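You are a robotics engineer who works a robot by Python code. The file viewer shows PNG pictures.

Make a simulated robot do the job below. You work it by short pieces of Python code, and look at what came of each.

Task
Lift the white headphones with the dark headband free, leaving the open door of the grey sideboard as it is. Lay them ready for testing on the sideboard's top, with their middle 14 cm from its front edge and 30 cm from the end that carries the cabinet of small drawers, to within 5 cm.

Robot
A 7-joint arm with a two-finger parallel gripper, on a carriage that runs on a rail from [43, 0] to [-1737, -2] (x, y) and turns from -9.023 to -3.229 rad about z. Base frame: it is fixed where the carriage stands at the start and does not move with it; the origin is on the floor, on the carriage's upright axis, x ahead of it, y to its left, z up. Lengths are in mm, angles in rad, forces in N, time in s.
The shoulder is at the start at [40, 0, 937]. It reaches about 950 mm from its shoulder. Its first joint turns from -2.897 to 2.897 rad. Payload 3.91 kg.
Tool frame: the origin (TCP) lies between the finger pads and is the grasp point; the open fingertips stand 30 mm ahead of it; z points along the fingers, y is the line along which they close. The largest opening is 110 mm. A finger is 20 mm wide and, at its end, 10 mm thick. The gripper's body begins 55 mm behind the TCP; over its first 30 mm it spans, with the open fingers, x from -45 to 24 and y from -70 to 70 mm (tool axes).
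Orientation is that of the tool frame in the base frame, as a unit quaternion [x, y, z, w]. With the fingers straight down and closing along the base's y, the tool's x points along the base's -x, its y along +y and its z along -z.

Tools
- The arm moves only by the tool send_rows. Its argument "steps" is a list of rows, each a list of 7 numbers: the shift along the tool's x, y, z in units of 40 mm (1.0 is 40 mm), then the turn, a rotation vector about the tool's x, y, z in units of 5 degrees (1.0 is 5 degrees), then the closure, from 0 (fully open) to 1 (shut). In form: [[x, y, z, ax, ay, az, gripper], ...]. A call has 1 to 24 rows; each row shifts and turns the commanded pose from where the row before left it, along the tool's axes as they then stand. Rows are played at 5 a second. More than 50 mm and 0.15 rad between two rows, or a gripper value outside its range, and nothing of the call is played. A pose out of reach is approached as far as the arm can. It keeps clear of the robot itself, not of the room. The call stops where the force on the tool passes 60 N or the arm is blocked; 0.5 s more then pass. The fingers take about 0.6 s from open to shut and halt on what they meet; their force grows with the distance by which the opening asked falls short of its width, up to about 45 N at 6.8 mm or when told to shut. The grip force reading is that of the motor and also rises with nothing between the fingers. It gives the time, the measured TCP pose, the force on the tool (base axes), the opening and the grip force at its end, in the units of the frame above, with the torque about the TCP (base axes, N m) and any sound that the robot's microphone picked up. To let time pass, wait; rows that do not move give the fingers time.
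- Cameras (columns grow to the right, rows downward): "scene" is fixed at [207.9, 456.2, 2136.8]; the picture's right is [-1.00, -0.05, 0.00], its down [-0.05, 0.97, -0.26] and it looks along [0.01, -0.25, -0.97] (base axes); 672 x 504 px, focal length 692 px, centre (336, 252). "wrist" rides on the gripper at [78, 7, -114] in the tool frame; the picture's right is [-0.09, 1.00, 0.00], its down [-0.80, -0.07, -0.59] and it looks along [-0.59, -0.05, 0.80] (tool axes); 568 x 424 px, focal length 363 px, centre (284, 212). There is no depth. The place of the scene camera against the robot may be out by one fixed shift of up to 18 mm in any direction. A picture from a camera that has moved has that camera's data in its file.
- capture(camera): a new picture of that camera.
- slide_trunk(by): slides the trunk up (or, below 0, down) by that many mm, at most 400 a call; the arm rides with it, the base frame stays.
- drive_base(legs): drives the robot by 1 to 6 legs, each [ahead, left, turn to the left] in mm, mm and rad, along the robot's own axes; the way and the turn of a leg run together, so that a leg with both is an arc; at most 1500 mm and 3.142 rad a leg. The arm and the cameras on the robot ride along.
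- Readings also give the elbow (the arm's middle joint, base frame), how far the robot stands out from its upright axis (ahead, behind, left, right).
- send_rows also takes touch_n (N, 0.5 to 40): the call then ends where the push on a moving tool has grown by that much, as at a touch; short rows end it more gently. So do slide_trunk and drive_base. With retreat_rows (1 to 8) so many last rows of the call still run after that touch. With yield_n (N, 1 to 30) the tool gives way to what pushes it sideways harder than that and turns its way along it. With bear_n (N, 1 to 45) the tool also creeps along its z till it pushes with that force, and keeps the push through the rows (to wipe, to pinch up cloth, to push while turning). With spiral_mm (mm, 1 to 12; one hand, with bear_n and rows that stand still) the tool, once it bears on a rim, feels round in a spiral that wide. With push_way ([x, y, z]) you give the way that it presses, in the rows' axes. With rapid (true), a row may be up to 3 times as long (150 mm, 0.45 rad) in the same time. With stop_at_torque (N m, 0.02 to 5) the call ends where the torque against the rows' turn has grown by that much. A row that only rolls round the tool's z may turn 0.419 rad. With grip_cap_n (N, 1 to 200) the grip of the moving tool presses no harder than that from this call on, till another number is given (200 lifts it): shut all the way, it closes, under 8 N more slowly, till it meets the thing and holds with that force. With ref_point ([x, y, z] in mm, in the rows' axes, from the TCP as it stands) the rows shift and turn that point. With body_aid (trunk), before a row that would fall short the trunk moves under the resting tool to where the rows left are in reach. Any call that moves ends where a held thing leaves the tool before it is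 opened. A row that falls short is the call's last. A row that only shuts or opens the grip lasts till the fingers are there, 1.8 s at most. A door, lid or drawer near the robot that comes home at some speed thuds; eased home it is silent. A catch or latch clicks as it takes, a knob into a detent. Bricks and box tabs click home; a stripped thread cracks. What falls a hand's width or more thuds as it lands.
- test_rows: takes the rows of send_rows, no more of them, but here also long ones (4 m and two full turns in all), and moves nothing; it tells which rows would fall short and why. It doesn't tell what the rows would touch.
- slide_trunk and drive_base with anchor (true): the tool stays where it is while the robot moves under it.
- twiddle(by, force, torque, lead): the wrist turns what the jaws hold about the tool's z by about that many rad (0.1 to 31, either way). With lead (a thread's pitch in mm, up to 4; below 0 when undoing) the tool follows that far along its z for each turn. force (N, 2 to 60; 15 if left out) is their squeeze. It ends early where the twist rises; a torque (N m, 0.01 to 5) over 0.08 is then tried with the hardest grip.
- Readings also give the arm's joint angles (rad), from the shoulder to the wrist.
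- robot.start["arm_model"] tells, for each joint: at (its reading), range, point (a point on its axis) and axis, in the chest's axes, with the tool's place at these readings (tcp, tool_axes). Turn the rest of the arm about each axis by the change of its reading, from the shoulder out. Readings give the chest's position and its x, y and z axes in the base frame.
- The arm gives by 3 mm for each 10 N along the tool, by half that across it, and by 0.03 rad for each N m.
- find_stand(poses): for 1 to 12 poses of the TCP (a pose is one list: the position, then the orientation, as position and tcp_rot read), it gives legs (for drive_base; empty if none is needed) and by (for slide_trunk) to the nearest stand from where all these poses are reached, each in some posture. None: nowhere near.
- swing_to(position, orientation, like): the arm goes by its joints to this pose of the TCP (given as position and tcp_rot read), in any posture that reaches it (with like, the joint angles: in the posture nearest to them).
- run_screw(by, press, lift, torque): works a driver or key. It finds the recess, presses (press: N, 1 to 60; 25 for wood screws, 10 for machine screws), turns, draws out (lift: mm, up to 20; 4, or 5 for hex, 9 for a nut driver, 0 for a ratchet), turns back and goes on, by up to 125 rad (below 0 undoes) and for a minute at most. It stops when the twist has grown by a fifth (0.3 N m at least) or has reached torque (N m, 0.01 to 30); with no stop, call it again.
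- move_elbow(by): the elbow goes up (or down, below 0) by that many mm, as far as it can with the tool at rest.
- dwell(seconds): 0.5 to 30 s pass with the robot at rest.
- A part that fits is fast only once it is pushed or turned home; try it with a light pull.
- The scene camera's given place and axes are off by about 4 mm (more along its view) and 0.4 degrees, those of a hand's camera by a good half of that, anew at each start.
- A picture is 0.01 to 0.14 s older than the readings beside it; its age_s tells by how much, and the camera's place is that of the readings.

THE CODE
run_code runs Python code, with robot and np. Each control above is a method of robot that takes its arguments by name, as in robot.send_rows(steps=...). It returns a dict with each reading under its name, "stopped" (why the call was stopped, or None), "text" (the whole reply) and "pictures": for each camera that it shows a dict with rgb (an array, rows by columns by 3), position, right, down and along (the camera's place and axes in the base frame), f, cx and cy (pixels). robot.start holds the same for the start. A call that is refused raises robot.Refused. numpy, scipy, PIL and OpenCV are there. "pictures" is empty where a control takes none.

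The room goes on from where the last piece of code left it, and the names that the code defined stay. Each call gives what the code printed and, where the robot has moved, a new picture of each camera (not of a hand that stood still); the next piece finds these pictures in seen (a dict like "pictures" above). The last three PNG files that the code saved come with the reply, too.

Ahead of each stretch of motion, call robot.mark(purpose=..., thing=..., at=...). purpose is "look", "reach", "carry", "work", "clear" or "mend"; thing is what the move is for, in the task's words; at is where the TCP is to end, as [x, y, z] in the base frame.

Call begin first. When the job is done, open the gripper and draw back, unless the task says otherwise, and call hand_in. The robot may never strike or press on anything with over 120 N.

Request:
begin()

```text
The code runs in /workdir/runs/start0.
t: 0.0
position: [481.7, -101.2, 1044.3]
tcp_rot: [0.0, 1.0, 0.001, 0.0]
force: [-0.6, -0.3, -0.9]
torque: [0.03, 0.02, 0.0]
grip_width: 110.0
finger_force: 0.1
joint angles: [0.201, 0.154, -0.024, 1.682, 0.003, 1.306, -0.225]
elbow: [134.0, -18.3, 1306.6]
trunk travel left (down, up): [-382.0, 208.0]
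robot x, y, heading: [1.2, -0.6, 0.004]
stands out: [528.0, 1947.0, 243.0, 209.0]
chest position: [-0.2, 0.6, 936.0]
chest axes: [[1.0, 0.0, 0.0], [0.0, 1.0, 0.0], [0.0, 0.0, 1.0]]
at 0 s; pictures: scene, wrist
```

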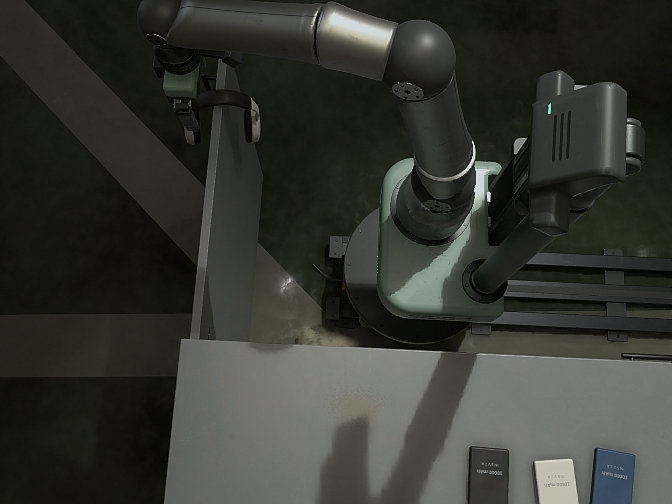

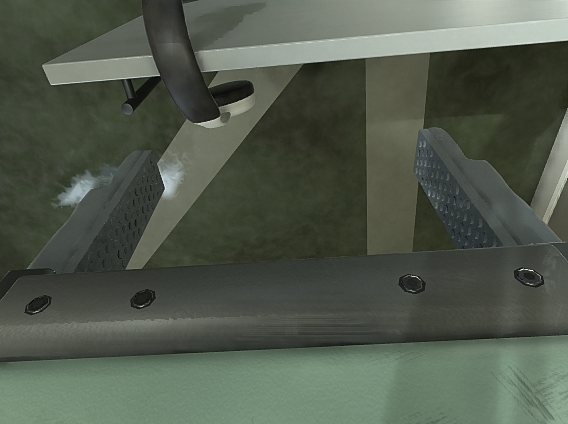

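```python
from PIL import Image
import cv2
s=robot.start
for k,v in s.items():
    if k!='pictures': print(k,v)
for k,p in s['pictures'].items():
    print(k,{a:b for a,b in p.items() if a!='rgb'})
def save(p,name,box=None,sc=2,gamma=1.0):
    im=p['rgb']
    if box: im=im[box[1]:box[3],box[0]:box[2]]
    im=(255*(im/255.)**gamma).astype(np.uint8)
    Image.fromarray(im).resize((int(im.shape[1]*sc),int(im.shape[0]*sc)),Image.BICUBIC).save(name)
save(s['pictures']['scene'],'a.png',sc=2,gamma=0.6)
save(s['pictures']['scene'],'b.png',box=(140,30,300,190),sc=6,gamma=0.6)
save(s['pictures']['wrist'],'c.png',sc=2,gamma=0.8)
```

```text
stopped None
text t: 0.0
position: [481.7, -101.2, 1044.3]
tcp_rot: [0.0, 1.0, 0.001, 0.0]
force: [-0.6, -0.3, -0.9]
torque: [0.03, 0.02, 0.0]
grip_width: 110.0
finger_force: 0.1
joint angles: [0.201, 0.154, -0.024, 1.682, 0.003, 1.306, -0.225]
elbow: [134.0, -18.3, 1306.6]
trunk travel left (down, up): [-382.0, 208.0]
robot x, y, heading: [1.2, -0.6, 0.004]
stands out: [528.0, 1947.0, 243.0, 209.0]
chest position: [-0.2, 0.6, 936.0]
chest axes: [[1.0, 0.0, 0.0], [0.0, 1.0, 0.0], [0.0, 0.0, 1.0]]
t 0.0
position [481.7, -101.2, 1044.3]
tcp_rot [0.0, 1.0, 0.001, 0.0]
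force [-0.6, -0.3, -0.9]
torque [0.03, 0.02, 0.0]
grip_width 110.0
finger_force 0.1
joint angles [0.201, 0.154, -0.024, 1.682, 0.003, 1.306, -0.225]
elbow [134.0, -18.3, 1306.6]
trunk travel left (down, up) [-382.0, 208.0]
robot x, y, heading [1.2, -0.6, 0.004]
stands out [528.0, 1947.0, 243.0, 209.0]
chest position [-0.2, 0.6, 936.0]
chest axes [[1.0, 0.0, 0.0], [0.0, 1.0, 0.0], [0.0, 0.0, 1.0]]
arm_model {'at': [0.20141, 0.15376, -0.02374, 1.68302, 0.00384, 1.30498, -0.22602], 'range': [[-2.86234, 2.86234], [-1.46608, 2.05949], [-2.56563, 2.56563], [0.03491, 2.56563], [-2.86234, 2.86234], [-2.00713, 2.00713], [-3.00197, 3.00197]], 'point': [[40.0, 0.0, -160.0], [40.0, 0.0, 0.0], [57.1, -3.5, 112.7], [133.4, -20.0, 369.7], [251.4, -47.0, 375.9], [481.6, -99.9, 311.6], [481.6, -99.9, 241.6]], 'axis': [[0.0, 0.0, -1.0], [0.2, 0.9798, 0.0], [0.15, -0.0306, 0.9882], [0.223, 0.9748, -0.0036], [0.9403, -0.2161, -0.2627], [0.224, 0.9746, 0.0001], [0.0, 0.0001, -1.0]], 'slides': [False, False, False, False, False, False, False], 'tcp': [481.6, -99.9, 106.6], 'tool_axes': [[-1.0, 0.0, 0.0], [0.0, 1.0, 0.0001], [0.0, 0.0001, -1.0]]}
scene {'position': array([ 207.9,  456.2, 2136.8]), 'right': array([-0.9988, -0.0489,  0.    ]), 'down': array([-0.0473,  0.9658, -0.2551]), 'along': array([ 0.0125, -0.2548, -0.9669]), 'f': 692.4, 'cx': 336.0, 'cy': 252.0, 'age_s': 0.128}
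wrist {'position': array([ 404.4,  -93.2, 1158.9]), 'right': array([8.90e-02, 9.96e-01, 6.00e-04]), 'down': array([ 0.801 , -0.0719,  0.5943]), 'along': array([ 0.592 , -0.0524, -0.8042]), 'f': 363.4, 'cx': 284.0, 'cy': 212.0, 'age_s': 0.046}
at 0 s; pictures: a.png, b.png, c.png
```

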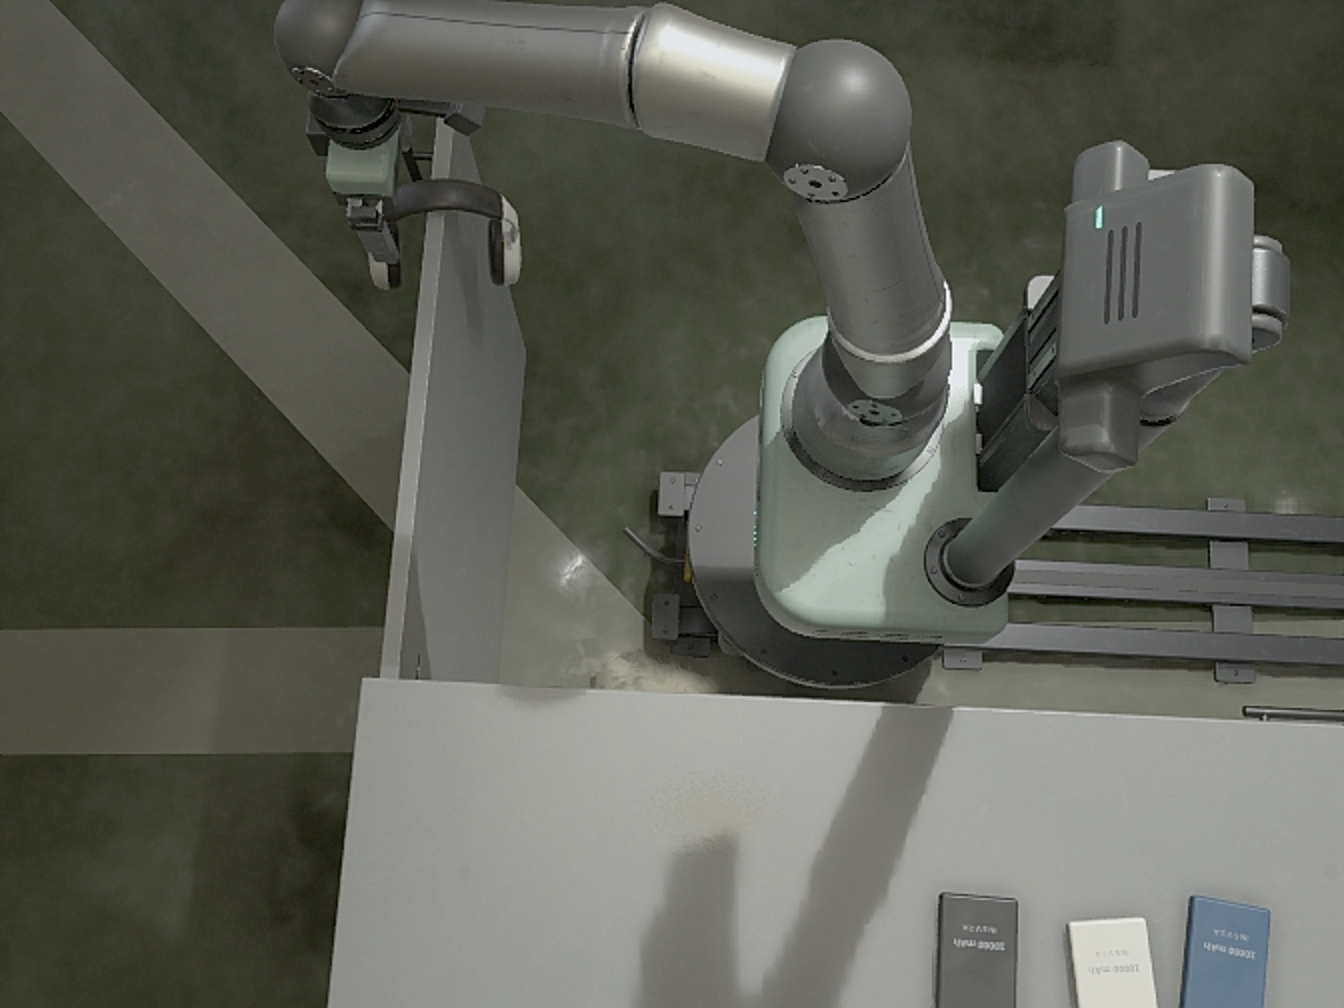

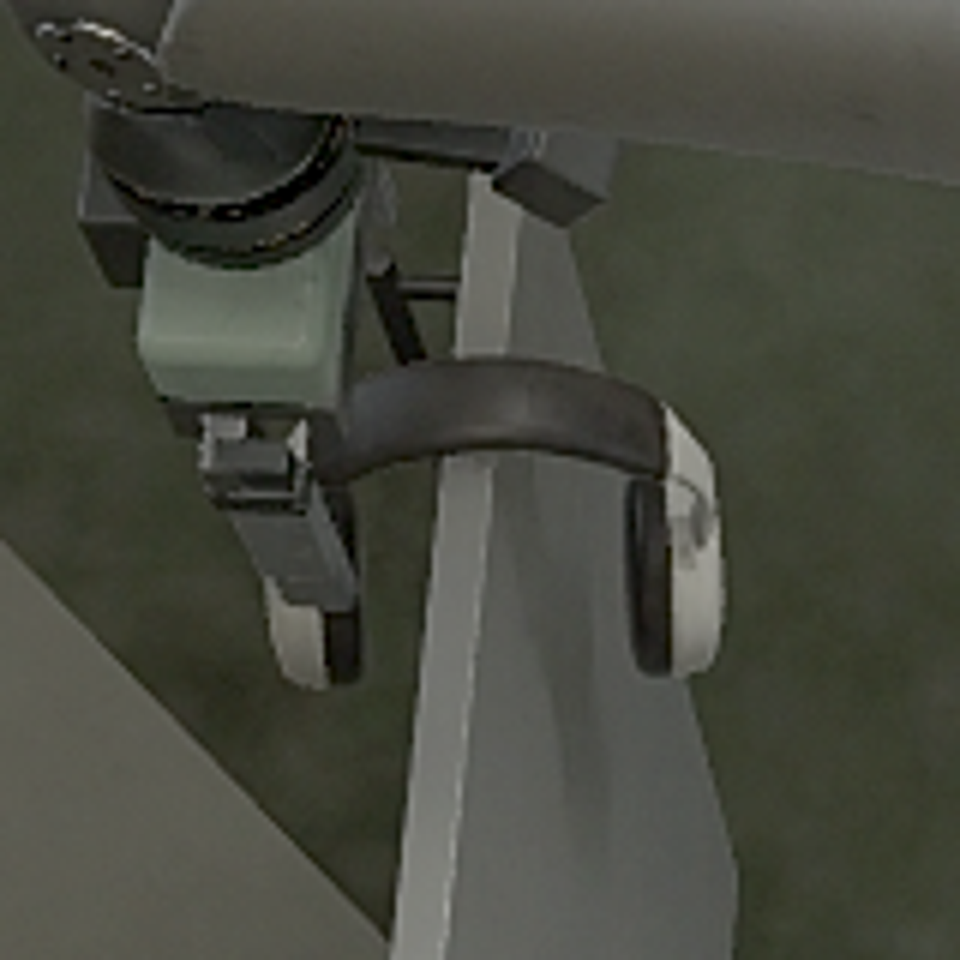

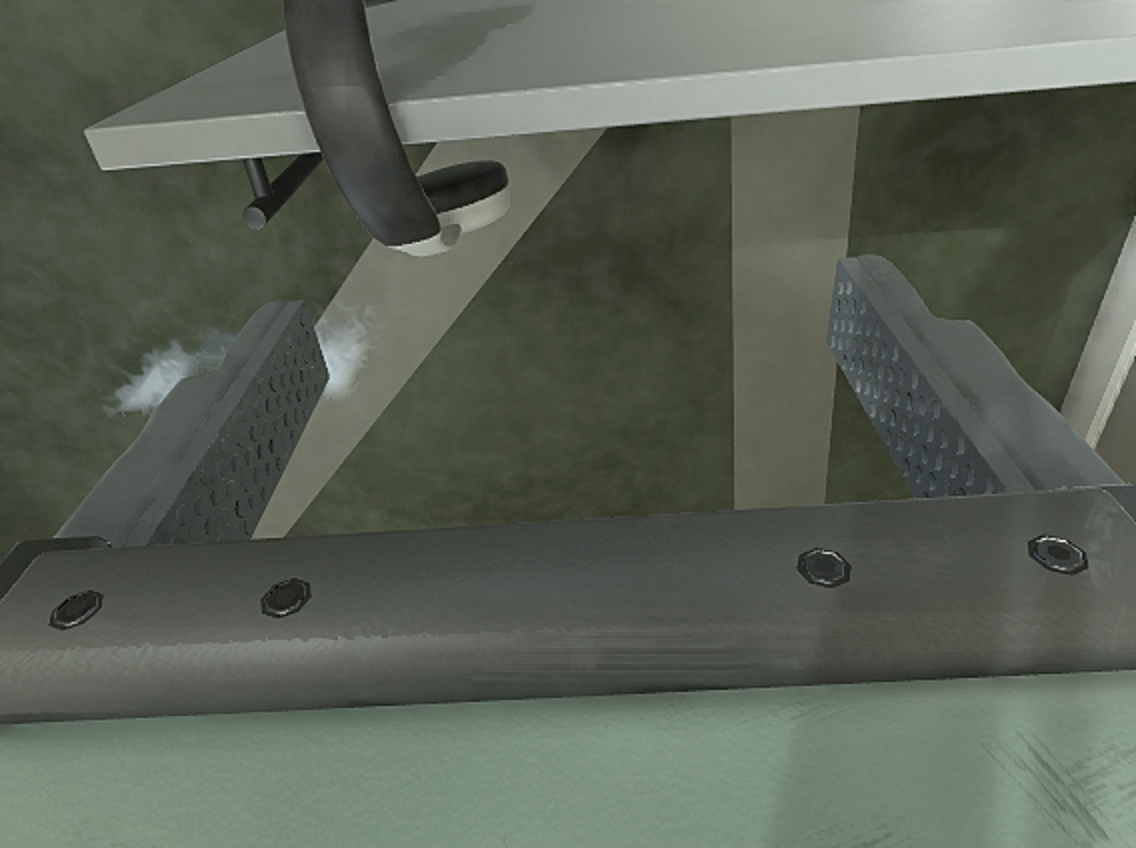

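```python
from scipy.spatial.transform import Rotation as R
def ray(p,u,v):
    d=np.array(p['along'])+np.array(p['right'])*(u-p['cx'])/p['f']+np.array(p['down'])*(v-p['cy'])/p['f']
    return np.array(p['position'],float),d/np.linalg.norm(d)
def onz(p,u,v,z):
    o,d=ray(p,u,v); return o+d*(z-o[2])/d[2]
def tri(*obs):
    A=np.zeros((3,3));b=np.zeros(3);rs=[]
    for p,u,v in obs:
        o,d=ray(p,u,v);M=np.eye(3)-np.outer(d,d);A+=M;b+=M@o;rs.append((o,M))
    x=np.linalg.solve(A,b)
    return x,[float(np.linalg.norm(M@(x-o))) for o,M in rs]
def proj(p,X):
    d=np.array(X,float)-p['position'];z=d@p['along']
    return np.array([p['cx']+p['f']*(d@p['right'])/z,p['cy']+p['f']*(d@p['down'])/z])
np.set_printoptions(precision=3,suppress=True)
S0=s['pictures']['scene'];W0=s['pictures']['wrist']
print('corner',tri((S0,218.5,58.8),(W0,51,85)))
print('band +y edge over door +x edge',tri((S0,214,105.5),(W0,200,72)))
print('band -y edge',tri((S0,216,89.5),(W0,160,78)))
print('handle top',tri((S0,203,73),(W0,127,108.5)))
for z in (800,850,880,900,920):
    print(z,[onz(S0,u,v,z) for u,v in [(181.5,339),(671,363),(164,503),(191,339),(200,339),(218.5,58.8)]])
    print('   w',[onz(W0,u,v,z) for u,v in [(42,65),(51,85),(567,18),(567,41)]])
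save(W0,'c.png',box=(20,0,300,150),sc=4,gamma=0.7)
save(S0,'b.png',box=(150,280,330,400),sc=6,gamma=0.6)
```

```text
corner (array([ 464.097, -235.139,  940.109]), [4.989538175965271, 4.989538175965484])
band +y edge over door +x edge (array([ 477.693, -162.019,  882.439]), [2.9087576987743287, 2.9087576987744077])
band -y edge (array([ 472.167, -183.884,  907.481]), [2.364202233181889, 2.3642022331819934])
handle top (array([ 515.461, -250.382,  839.991]), [6.3389204997738124, 6.338920499773809])
800 [array([514.918, 292.222, 800.   ]), array([-426.581,  292.21 ,  800.   ]), array([515.125, 591.797, 800.   ]), array([496.579, 291.325, 800.   ]), array([479.206, 290.474, 800.   ]), array([ 499.214, -313.877,  800.   ])]
   w [array([ 476.083, -329.004,  800.   ]), array([ 494.811, -329.284,  800.   ]), array([479.221, 150.643, 800.   ]), array([498.613, 157.601, 800.   ])]
850 [array([503.435, 298.356, 850.   ]), array([-402.849,  298.344,  850.   ]), array([503.634, 586.725, 850.   ]), array([485.782, 297.491, 850.   ]), array([469.058, 296.673, 850.   ]), array([ 488.318, -285.074,  850.   ])]
   w [array([ 466.096, -296.153,  850.   ]), array([ 482.216, -296.394,  850.   ]), array([468.797, 116.672, 850.   ]), array([485.488, 122.661, 850.   ])]
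880 [array([496.545, 302.035, 880.   ]), array([-388.611,  302.024,  880.   ]), array([496.739, 583.682, 880.   ]), array([479.303, 301.191, 880.   ]), array([462.97 , 300.392, 880.   ]), array([ 481.78 , -267.792,  880.   ])]
   w [array([ 460.104, -276.442,  880.   ]), array([ 474.658, -276.66 ,  880.   ]), array([462.543,  96.289, 880.   ]), array([477.613, 101.697, 880.   ])]
900 [array([491.951, 304.489, 900.   ]), array([-379.118,  304.478,  900.   ]), array([492.142, 581.654, 900.   ]), array([474.985, 303.658, 900.   ]), array([458.911, 302.871, 900.   ]), array([ 477.422, -256.271,  900.   ])]
   w [array([ 456.11 , -263.302,  900.   ]), array([ 469.62 , -263.504,  900.   ]), array([458.374,  82.701, 900.   ]), array([472.363,  87.721, 900.   ])]
920 [array([487.358, 306.942, 920.   ]), array([-369.626,  306.931,  920.   ]), array([487.546, 579.625, 920.   ]), array([470.666, 306.125, 920.   ]), array([454.852, 305.351, 920.   ]), array([ 473.063, -244.75 ,  920.   ])]
   w [array([ 452.115, -250.162,  920.   ]), array([ 464.582, -250.348,  920.   ]), array([454.204,  69.113, 920.   ]), array([467.113,  73.744, 920.   ])]
at 0 s; pictures: c.png, b.png
```

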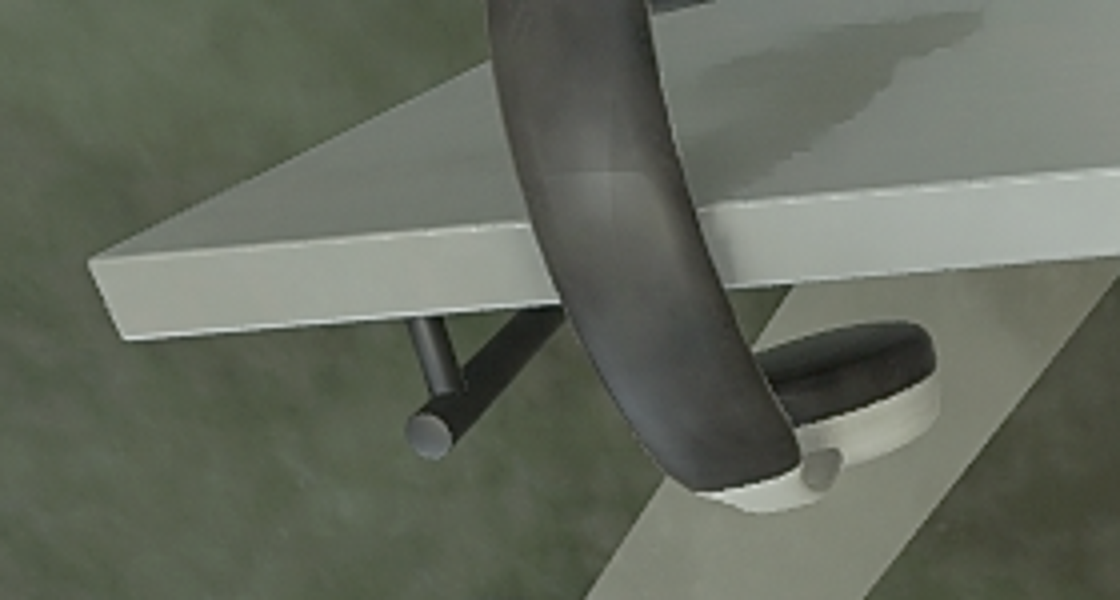

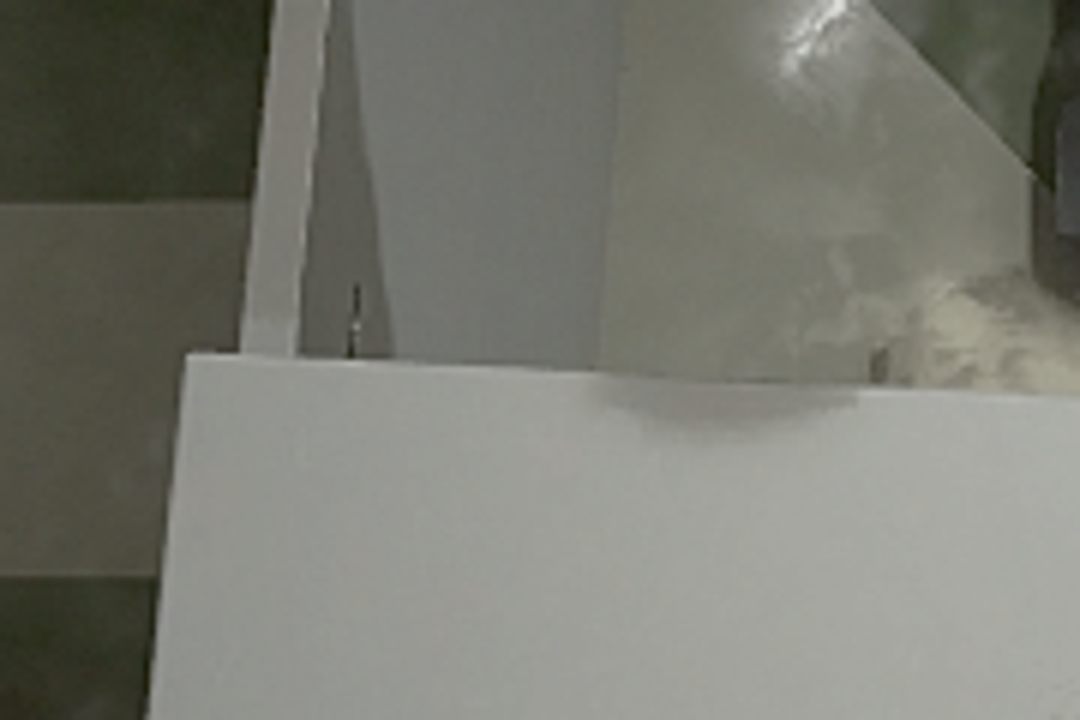

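```python
last=dict(s)
def pose(r=None):
    r=r or last
    return np.array(r['position'],float),R.from_quat(r['tcp_rot'])
def rows_from(poses,grips,p0=None,R0=None):
    if p0 is None: p0,R0=pose()
    rows=[]
    for (p,Rr),g in zip(poses,grips):
        d=R0.inv().apply(np.array(p)-p0)/40
        w=(R0.inv()*Rr).as_rotvec()/np.radians(5)
        rows.append([*map(float,d),*map(float,w),float(g)])
        p0,R0=np.array(p,float),Rr
    return rows
def line(p1,R1,n,ease=True,p0=None,R0=None):
    if p0 is None: p0,R0=pose()
    w=(R0.inv()*R1).as_rotvec(); out=[]
    for i in range(1,n+1):
        t=i/n
        if ease: t=0.5*t+0.5*(3*t*t-2*t**3)
        out.append((p0+(np.array(p1)-p0)*t,R0*R.from_rotvec(w*t)))
    return out
def go(rows,**k):
    global last
    last=robot.send_rows(steps=rows,**k); print(last['text']); return last
RD=R.from_quat([0,1,0,0])
robot.mark(purpose='reach',thing='white headphones with the dark headband',at=[474,-195,995])
n=5
r=go(rows_from(line([474,-195,995],RD,n),np.linspace(0.06,0.3,n)))
```

```text
t: 1.4
position: [475.0, -195.0, 994.1]
tcp_rot: [0.0, 1.0, 0.002, -0.001]
force: [0.0, -0.2, -0.7]
torque: [0.02, -0.01, -0.01]
grip_width: 77.0
finger_force: 0.1
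joint angles: [0.339, 0.244, -0.099, 1.705, 0.03, 1.196, -0.447]
elbow: [158.2, -45.7, 1296.6]
joints allow a turn about the tool's z of: [4.363, -2.618]
trunk travel left (down, up): [-382.0, 208.0]
robot x, y, heading: [1.2, -0.6, 0.004]
stands out: [527.0, 1947.0, 243.0, 250.0]
chest position: [-0.2, 0.7, 936.0]
chest axes: [[1.0, 0.0, 0.0], [0.0, 1.0, -0.0001], [0.0, 0.0001, 1.0]]
at 1 s; pictures: scene, wrist
```

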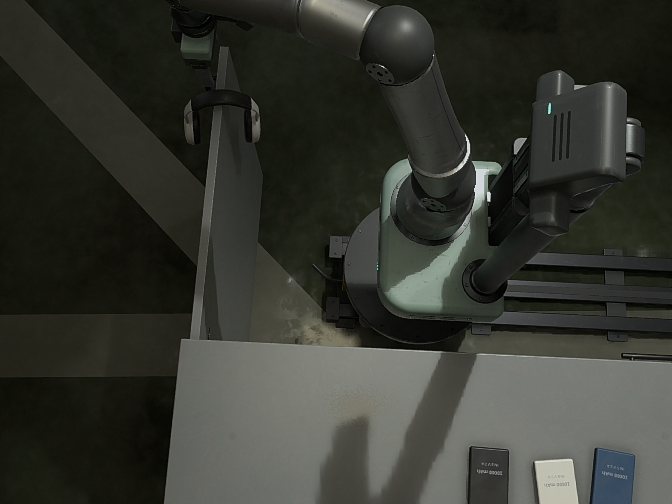

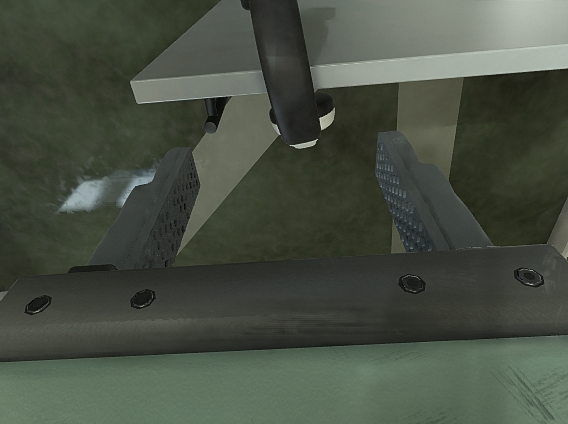

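```python
S1=seen['scene'];W1=seen['wrist']
print('corner -x',tri((W0,42,65.3),(W1,130,80.5)))
print('corner +x',tri((W0,51,85),(W1,137,103.5)))
print('handle top',tri((W0,127.2,108.8),(W1,210.5,127.5)))
save(W1,'a.png',box=(110,0,390,180),sc=4,gamma=0.7)
save(S1,'b.png',box=(160,20,290,160),sc=7,gamma=0.55)
```

```text
corner -x (array([ 470.347, -308.626,  831.423]), [0.31015599224080115, 0.31015599224067036])
corner +x (array([ 487.467, -308.722,  831.85 ]), [0.7011768902261092, 0.7011768902261536])
handle top (array([ 525.187, -263.68 ,  800.172]), [0.5790262078390473, 0.57902620783912])
at 1 s; pictures: a.png, b.png
```

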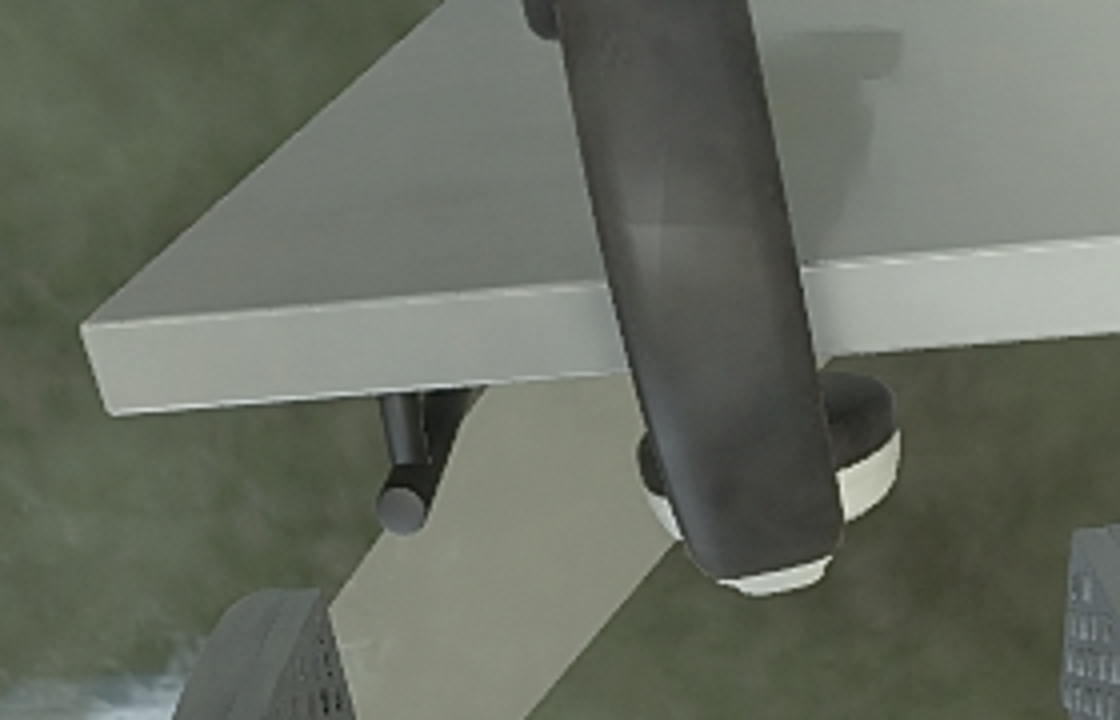

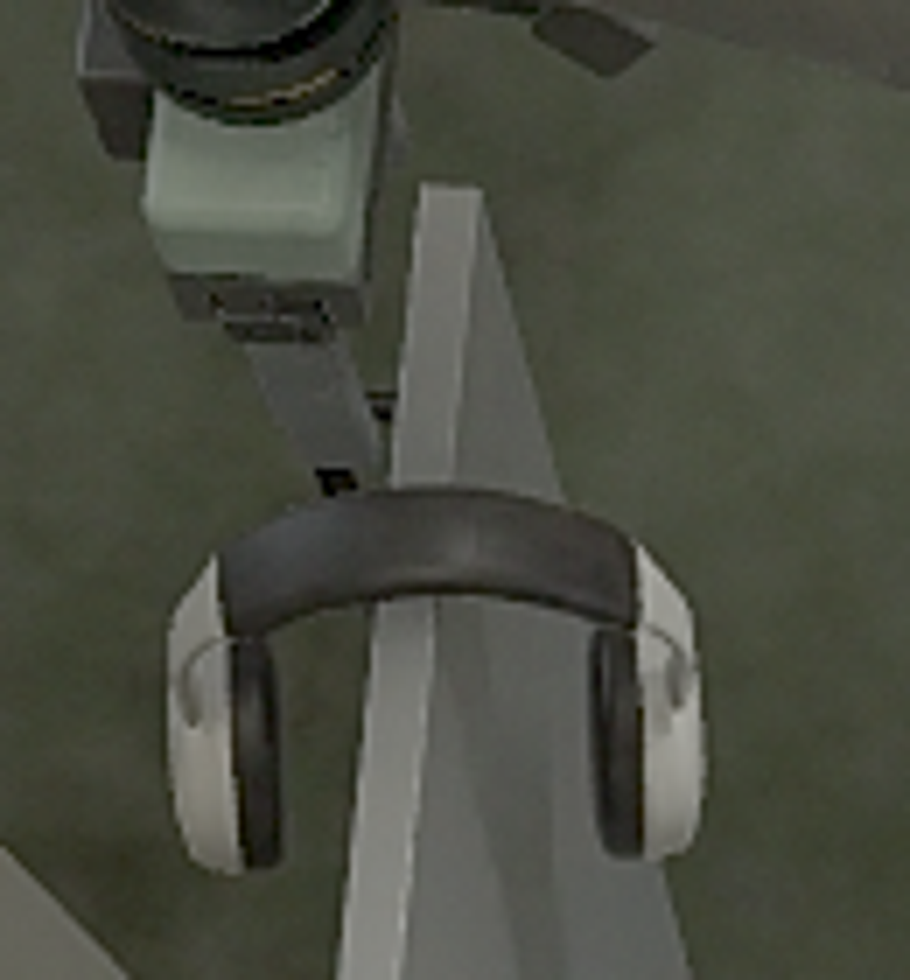

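```python
def w1(u,v): return (110+u/4,v/4)
def s1(u,v): return (160+u/7,20+v/7)
def w0(u,v): return (20+u/4,v/4)
print('door edges W1',[onz(W1,*w1(*q),831) for q in [(82,325),(110,415),(605,283),(627,372),(805,267),(835,355),(1118,238),(1118,332)]])
print('door edges W0',[onz(W0,*q,831) for q in [(42,65),(51,85),(567,18),(567,41)]])
for z in (835,838):
  print('band W1',z,[onz(W1,*w1(*q),z) for q in [(597,230),(607,283),(618,330),(627,372),(790,200),(802,267),(810,310),(818,355)]])
  print('band W0',z,[onz(W0,*w0(*q),z) for q in [(526,222),(560,298),(697,212),(725,288)]])
print('scene door',[onz(S1,*s1(*q),831) for q in [(421,184),(482,188),(372,603),(437,600)]],[onz(S1,*q,831) for q in [(190,338.5),(199.5,338.5)]])
print('scene band',[onz(S1,*s1(*q),837) for q in [(420,490),(410,594)]])
print('band end +x, +y',tri((W0,*w0(800,466)),(W1,*w1(832,556))), 'band end +x,-y',tri((W0,*w0(697,492)),(W1,*w1(720,581))))
print('cup +y extreme',tri((W0,*w0(938,372)),(W1,*w1(899,430))))
for z in (700,720,740):
    print(z,[onz(S1,*s1(*q),z) for q in [(170,740),(280,740),(595,740),(705,740),(240,873),(645,860)]], [onz(W1,*w1(*q),z) for q in [(899,430),(642,485)]])
```

```text
door edges W1 [array([ 471.339, -308.746,  831.   ]), array([ 488.672, -309.097,  831.   ]), array([ 472.236, -209.56 ,  831.   ]), array([ 489.027, -207.372,  831.   ]), array([ 472.582, -172.452,  831.   ]), array([ 489.224, -167.402,  831.   ]), array([ 472.421, -115.318,  831.   ]), array([ 489.512, -113.855,  831.   ])]
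door edges W0 [array([ 469.891, -308.636,  831.   ]), array([ 487.002, -308.892,  831.   ]), array([472.758, 129.581, 831.   ]), array([490.475, 135.938, 831.   ])]
band W1 835 [array([ 461.934, -209.539,  835.   ]), array([ 471.201, -208.871,  835.   ]), array([ 479.784, -207.859,  835.   ]), array([ 487.721, -207.078,  835.   ]), array([ 459.883, -174.839,  835.   ]), array([ 471.464, -173.203,  835.   ]), array([ 479.228, -172.051,  835.   ]), array([ 487.638, -170.872,  835.   ])]
band W0 835 [array([ 469.951, -210.678,  835.   ]), array([ 485.765, -208.078,  835.   ]), array([ 471.213, -174.428,  835.   ]), array([ 486.888, -172.036,  835.   ])]
band W1 838 [array([ 461.235, -209.292,  838.   ]), array([ 470.401, -208.631,  838.   ]), array([ 478.891, -207.63 ,  838.   ]), array([ 486.741, -206.858,  838.   ]), array([ 459.207, -174.971,  838.   ]), array([ 470.661, -173.352,  838.   ]), array([ 478.341, -172.213,  838.   ]), array([ 486.659, -171.047,  838.   ])]
band W0 838 [array([ 469.344, -209.59 ,  838.   ]), array([ 485.011, -207.014,  838.   ]), array([ 470.594, -173.676,  838.   ]), array([ 486.124, -171.306,  838.   ])]
scene door [array([ 491.711, -325.66 ,  831.   ]), array([ 473.17 , -325.209,  831.   ]), array([ 493.449, -186.679,  831.   ]), array([ 474.382, -188.583,  831.   ])] [array([491.868, 294.299, 831.   ]), array([473.951, 293.422, 831.   ])]
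scene band [array([ 481.408, -220.875,  837.   ]), array([ 481.257, -187.158,  837.   ])]
band end +x, +y (array([ 535.854, -167.997,  817.409]), [1.3602121089113268, 1.3602121089112242]) band end +x,-y (array([ 537.385, -192.785,  823.216]), [0.8524980951606296, 0.8524980951607916])
cup +y extreme (array([ 548.189, -142.065,  716.252]), [0.8678315613242776, 0.8678315613242908])
700 [array([ 582.531, -199.833,  700.   ]), array([ 547.143, -201.566,  700.   ]), array([ 445.807, -206.527,  700.   ]), array([ 410.419, -208.26 ,  700.   ]), array([ 555.343, -154.915,  700.   ]), array([ 426.394, -165.718,  700.   ])] [array([ 555.329, -140.409,  700.   ]), array([ 565.523, -216.355,  700.   ])]
720 [array([ 577.316, -190.701,  720.   ]), array([ 542.421, -192.41 ,  720.   ]), array([ 442.495, -197.302,  720.   ]), array([ 407.6 , -199.01,  720.  ]), array([ 550.506, -146.408,  720.   ]), array([ 423.353, -157.061,  720.   ])] [array([ 547.65 , -142.675,  720.   ]), array([ 557.347, -214.919,  720.   ])]
740 [array([ 572.101, -181.57 ,  740.   ]), array([ 537.699, -183.254,  740.   ]), array([ 439.183, -188.077,  740.   ]), array([ 404.781, -189.761,  740.   ]), array([ 545.67 , -137.902,  740.   ]), array([ 420.311, -148.404,  740.   ])] [array([ 539.972, -144.941,  740.   ]), array([ 549.171, -213.484,  740.   ])]
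at 1 s; pictures: none, as the robot has not moved
```

```python
RG=R.from_euler('z',6.5,degrees=True)*RD
robot.mark(purpose='reach',thing='white headphones with the dark headband',at=[453,-193,843])
n=6
r=go(rows_from(line([453,-193,885],RG,n),np.linspace(0.33,0.45,n)))
```

```text
t: 3.2
position: [452.1, -192.9, 885.4]
tcp_rot: [-0.055, 0.998, -0.001, 0.002]
force: [-0.3, -0.4, 0.7]
torque: [0.02, 0.04, 0.04]
grip_width: 60.0
finger_force: 0.1
joint angles: [0.365, 0.307, -0.086, 1.948, 0.033, 0.881, -0.579]
elbow: [182.3, -55.8, 1285.4]
joints allow a turn about the tool's z of: [4.538, -2.618]
trunk travel left (down, up): [-382.0, 208.0]
robot x, y, heading: [1.2, -0.6, 0.004]
stands out: [509.0, 1947.0, 243.0, 251.0]
chest position: [-0.2, 0.6, 936.0]
chest axes: [[1.0, 0.0, 0.0], [0.0, 1.0, 0.0], [0.0, 0.0, 1.0]]
at 3 s; pictures: scene, wrist
```

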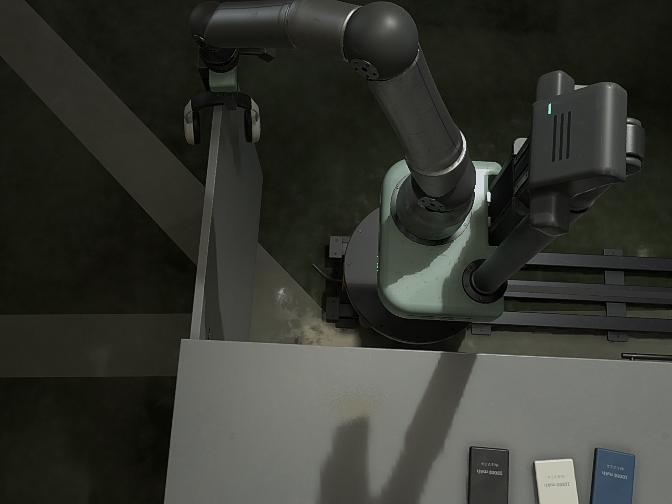

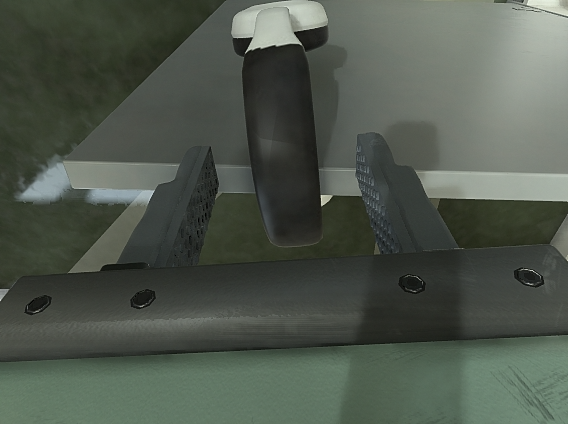

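```python
S2=seen['scene'];W2=seen['wrist']
print('corner -x',tri((W0,42,65.3),(W1,130,80.5),(W2,63.5,161)))
print('corner +x',tri((W0,51,85),(W1,137,103.5),(W2,72,188)))
print('door near edge',[onz(W2,*q,831) for q in [(63.5,161),(235,166),(340,168.5),(560,175)]])
print('band',[onz(W2,*q,z) for q,z in [((245,115),831),((314,115),831),((252,175),837),((319,175),837)]])
p,Rr=pose()
im=np.array(Image.fromarray((255*(W2['rgb']/255.)**0.7).astype(np.uint8)).resize((568*2,424*2),Image.BICUBIC))
for y in (-30,30):
    for x in (-10,10):
        q=proj(W2,p+Rr.apply([x,y,30]));print(x,y,q,p+Rr.apply([x,y,30]));cv2.circle(im,tuple(int(a) for a in q*2),3,(255,0,0),-1)
Image.fromarray(im).save('a.png')
save(S2,'b.png',box=(160,20,290,160),sc=7,gamma=0.55)
```

```text
corner -x (array([ 471.585, -311.842,  825.212]), [0.6989449550869625, 0.7891048888615928, 0.47244621670682235])
corner +x (array([ 489.16 , -312.536,  825.03 ]), [0.7125495170691932, 1.3086665747019375, 0.6100093798144983])
door near edge [array([ 467.808, -307.568,  831.   ]), array([ 468.72 , -218.441,  831.   ]), array([ 468.947, -163.214,  831.   ]), array([470.197, -45.762, 831.   ])]
band [array([ 440.708, -212.001,  831.   ]), array([ 439.961, -178.982,  831.   ]), array([ 470.383, -209.139,  837.   ]), array([ 469.584, -174.685,  837.   ])]
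-10 -30 [221.787 185.92 ] [ 465.459 -221.673  855.506]
10 -30 [213.002 146.962] [ 445.58  -223.87   855.428]
-10 30 [351.508 176.146] [ 458.866 -162.036  855.373]
10 30 [352.533 135.624] [ 438.987 -164.234  855.295]
at 3 s; pictures: a.png, b.png
```

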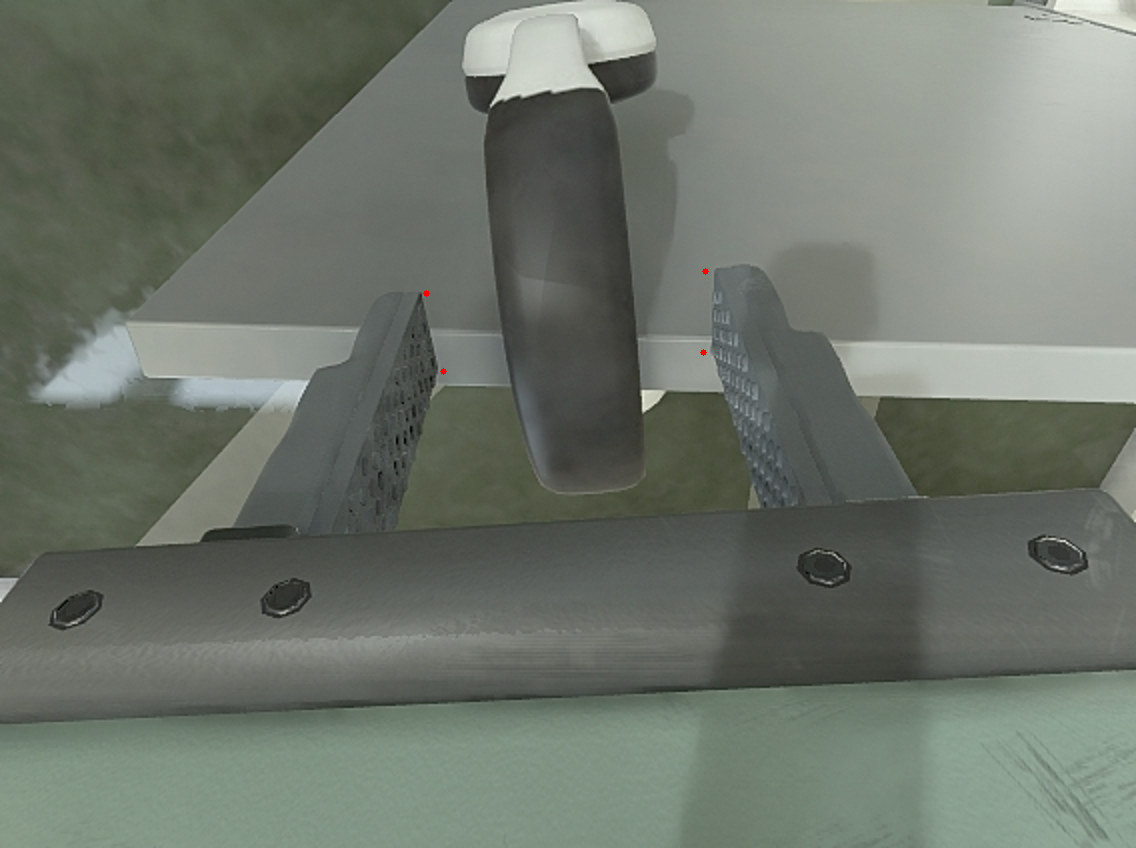

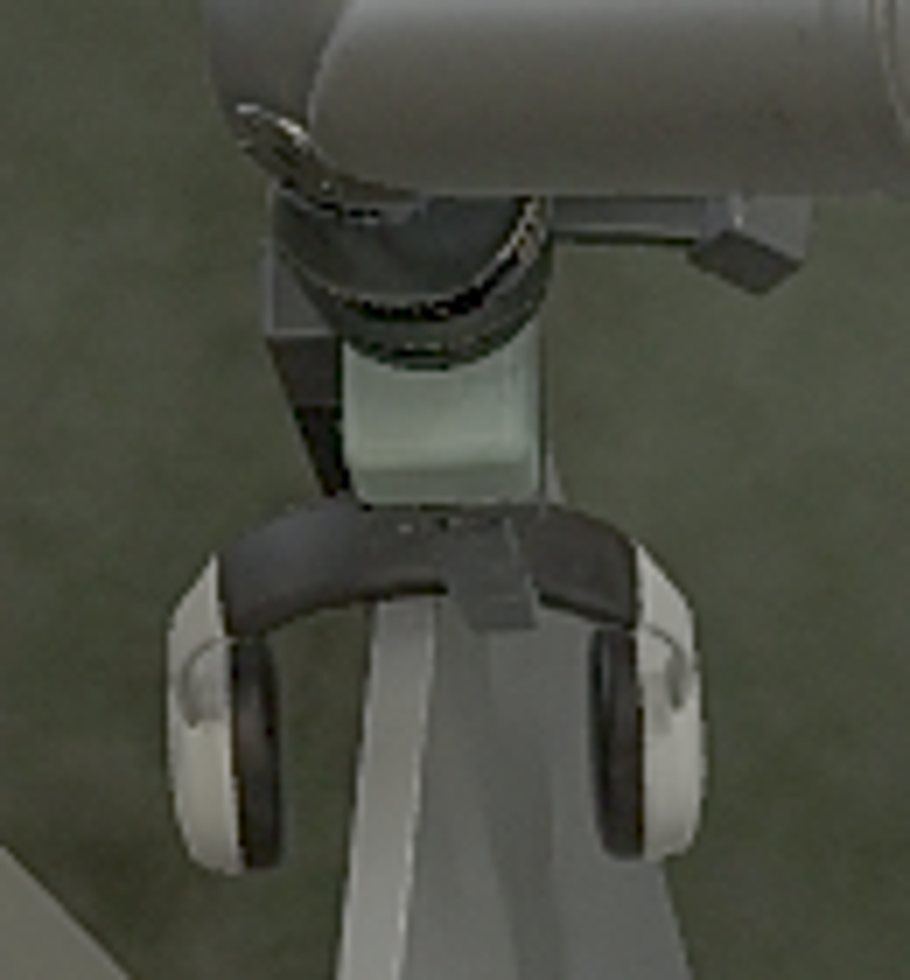

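```python
robot.mark(purpose='reach',thing='white headphones with the dark headband',at=[452,-194,837])
r=go(rows_from(line([452,-194,837],RG,4),[0.47,0.5,0.5,0.5]),touch_n=6)
if r['stopped'] is None:
    r=go([[0,0,0,0,0,0,1.0]],grip_cap_n=35)
```

```text
t: 5.6
position: [451.1, -193.0, 836.0]
tcp_rot: [-0.059, 0.998, -0.001, -0.002]
force: [0.4, -0.6, 0.2]
torque: [0.0, 0.01, 0.01]
grip_width: 54.8
finger_force: 0.1
joint angles: [0.37, 0.387, -0.08, 1.99, 0.038, 0.768, -0.59]
elbow: [203.2, -67.2, 1274.7]
joints allow a turn about the tool's z of: [4.538, -3.316]
trunk travel left (down, up): [-382.0, 208.0]
robot x, y, heading: [1.2, -0.6, 0.004]
stands out: [511.0, 1947.0, 243.0, 252.0]
chest position: [-0.1, 0.6, 936.0]
chest axes: [[1.0, 0.0, -0.0001], [0.0, 1.0, 0.0], [0.0001, 0.0, 1.0]]
t: 6.8
position: [451.1, -193.1, 835.9]
tcp_rot: [-0.059, 0.998, -0.001, -0.002]
force: [0.2, 0.2, -0.5]
mean force: [0.25, -0.04, 0.06]
torque: [0.02, 0.01, 0.03]
grip_width: 33.4
finger_force: 30.5
joint angles: [0.37, 0.387, -0.08, 1.99, 0.038, 0.768, -0.59]
elbow: [203.2, -67.2, 1274.7]
joints allow a turn about the tool's z of: [4.538, -3.316]
trunk travel left (down, up): [-382.0, 208.0]
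robot x, y, heading: [1.2, -0.6, 0.004]
stands out: [511.0, 1947.0, 243.0, 252.0]
chest position: [-0.2, 0.6, 936.0]
chest axes: [[1.0, 0.0, 0.0], [0.0, 1.0, 0.0], [0.0, 0.0, 1.0]]
at 7 s; pictures: scene, wrist
```

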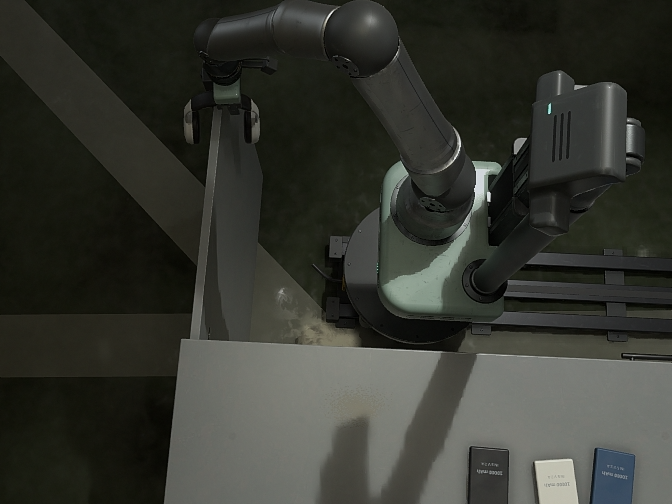

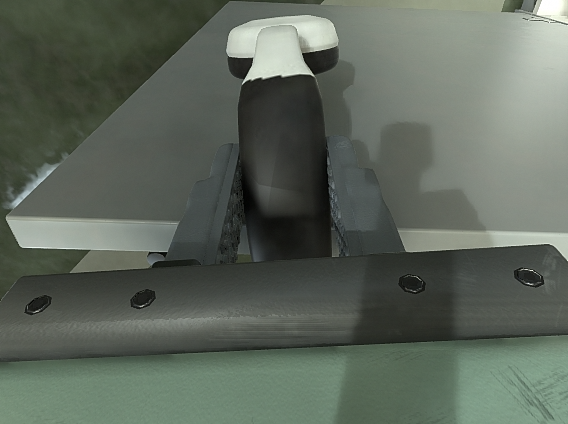

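```python
S3=seen['scene'];W3=seen['wrist'];G=dict(last)
robot.mark(purpose='carry',thing='white headphones with the dark headband',at=[450,-190,1060])
n=9
r=go(rows_from(line([450,-190,1060],RG,n),[1]*n))
```

```text
t: 9.0
position: [452.0, -191.0, 1060.8]
tcp_rot: [-0.054, 0.999, -0.002, -0.001]
force: [0.4, -0.5, -2.0]
torque: [0.01, 0.06, 0.01]
grip_width: 33.4
finger_force: 31.1
joint angles: [0.353, 0.15, -0.091, 1.644, 0.012, 1.349, -0.553]
elbow: [126.4, -37.1, 1306.6]
joints allow a turn about the tool's z of: [3.665, -2.443]
trunk travel left (down, up): [-382.0, 208.0]
robot x, y, heading: [1.2, -0.6, 0.004]
stands out: [504.0, 1947.0, 243.0, 248.0]
chest position: [-0.1, 0.5, 936.0]
chest axes: [[1.0, 0.0, -0.0001], [0.0, 1.0, 0.0001], [0.0001, -0.0001, 1.0]]
at 9 s; pictures: scene, wrist
```

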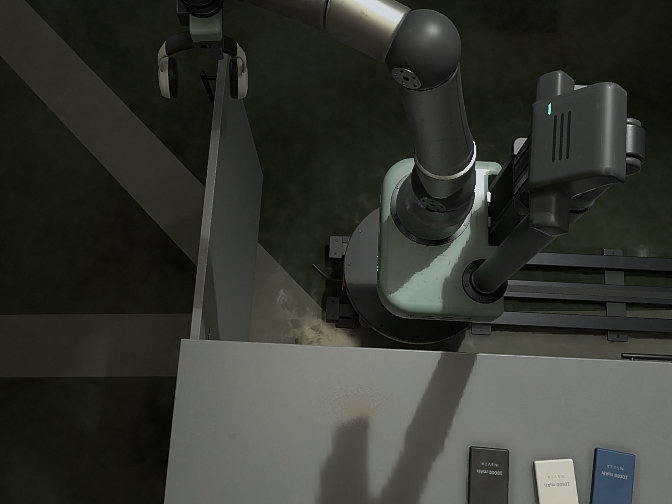

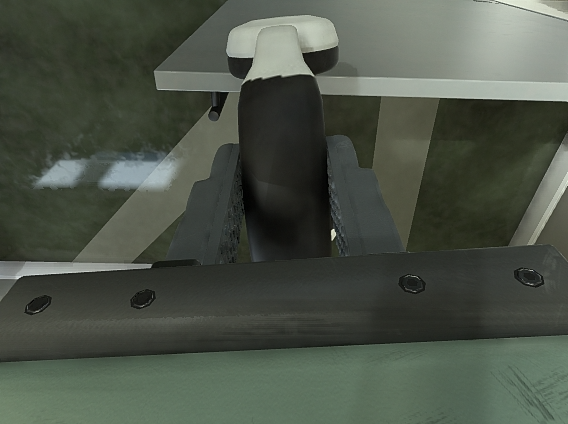

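```python
S4=seen['scene'];W4=seen['wrist'];G4=dict(last)
def RT(az,pit):
    a,p=np.radians([az,pit]);z=np.array([np.cos(p)*np.cos(a),np.cos(p)*np.sin(a),-np.sin(p)]);x=np.array([-np.sin(a),np.cos(a),0])
    return R.from_matrix(np.c_[x,np.cross(z,x),z])
print('corner',tri((W0,42,65.3),(W1,130,80.5),(W2,63.5,161),(W3,5.5,216.5),(W4,154.5,70)))
P1=line([295,235,1040],RT(110,30),16)
P2=line([210,367,920],RT(120,15),7,p0=P1[-1][0],R0=P1[-1][1])
t=robot.test_rows(steps=rows_from(P1+P2,[1]*23));print(t['text'])
print(np.abs(np.array(rows_from(P1,[1]*16))).max(0))
save(S4,'b.png',box=(140,0,270,120),sc=7,gamma=0.55)
```

```text
corner (array([ 469.586, -309.452,  829.337]), [0.8927757007017014, 1.5622978584272196, 0.8528958517331376, 1.108577242864132, 1.6445052826242457])
every row is in reach
[0.154 0.786 0.567 0.933 0.11  0.196 1.   ]
at 9 s; pictures: scene, wrist, b.png
```

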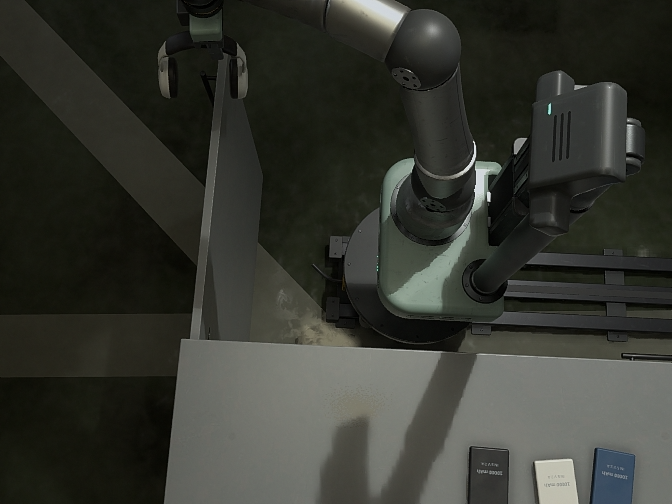

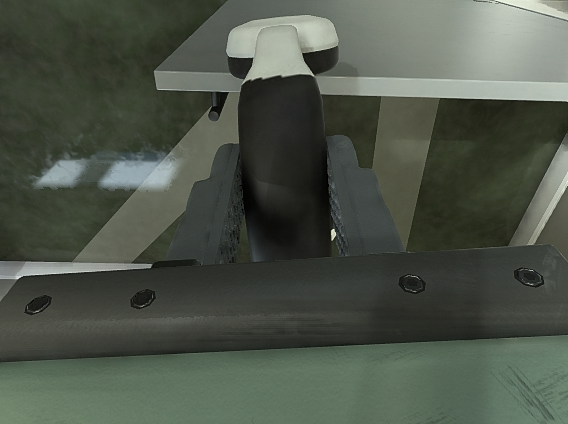

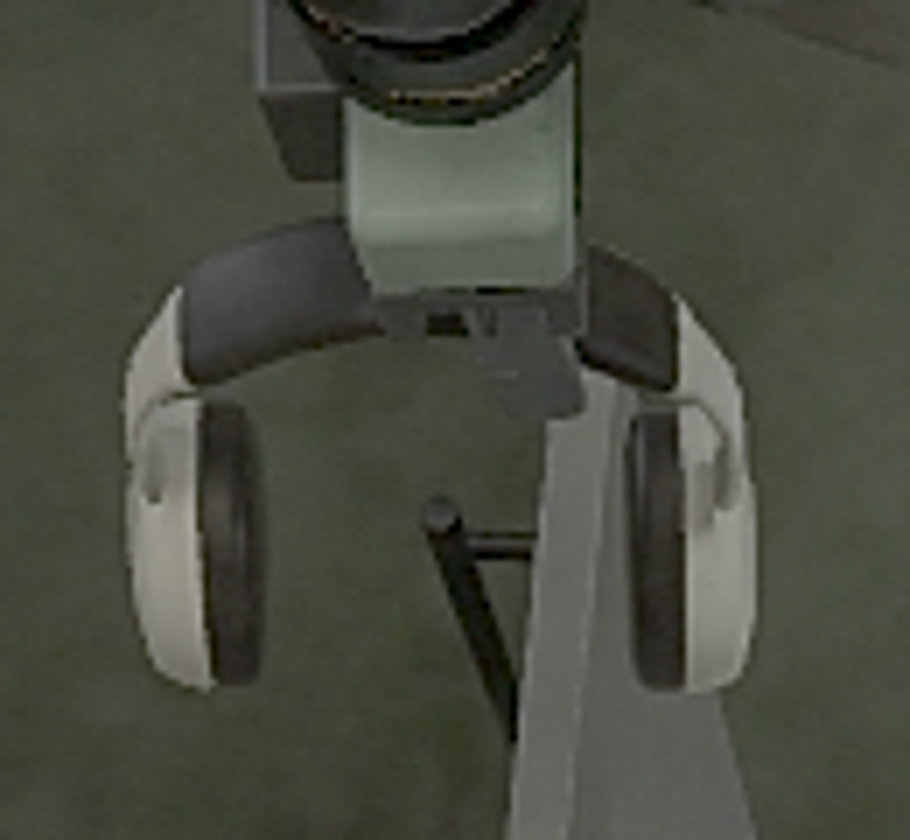

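```python
robot.mark(purpose='carry',thing='white headphones with the dark headband',at=[295,235,1040])
r=go(rows_from(P1,[1]*16))
```

```text
t: 12.7
position: [291.5, 235.7, 1041.5]
tcp_rot: [-0.152, 0.854, 0.491, -0.085]
force: [0.5, 0.1, -2.3]
torque: [-0.2, -0.01, -0.01]
grip_width: 33.4
finger_force: 30.6
joint angles: [0.003, -0.096, 0.209, 2.271, 1.073, 1.395, -0.607]
elbow: [39.5, 8.3, 1318.9]
joints allow a turn about the tool's z of: [3.491, -2.269]
trunk travel left (down, up): [-382.0, 208.0]
robot x, y, heading: [1.2, -0.6, 0.004]
stands out: [412.0, 1947.0, 276.0, 209.0]
chest position: [-0.2, 0.6, 936.0]
chest axes: [[1.0, 0.0, 0.0], [0.0, 1.0, 0.0], [0.0, 0.0, 1.0]]
at 13 s; pictures: scene, wrist
```

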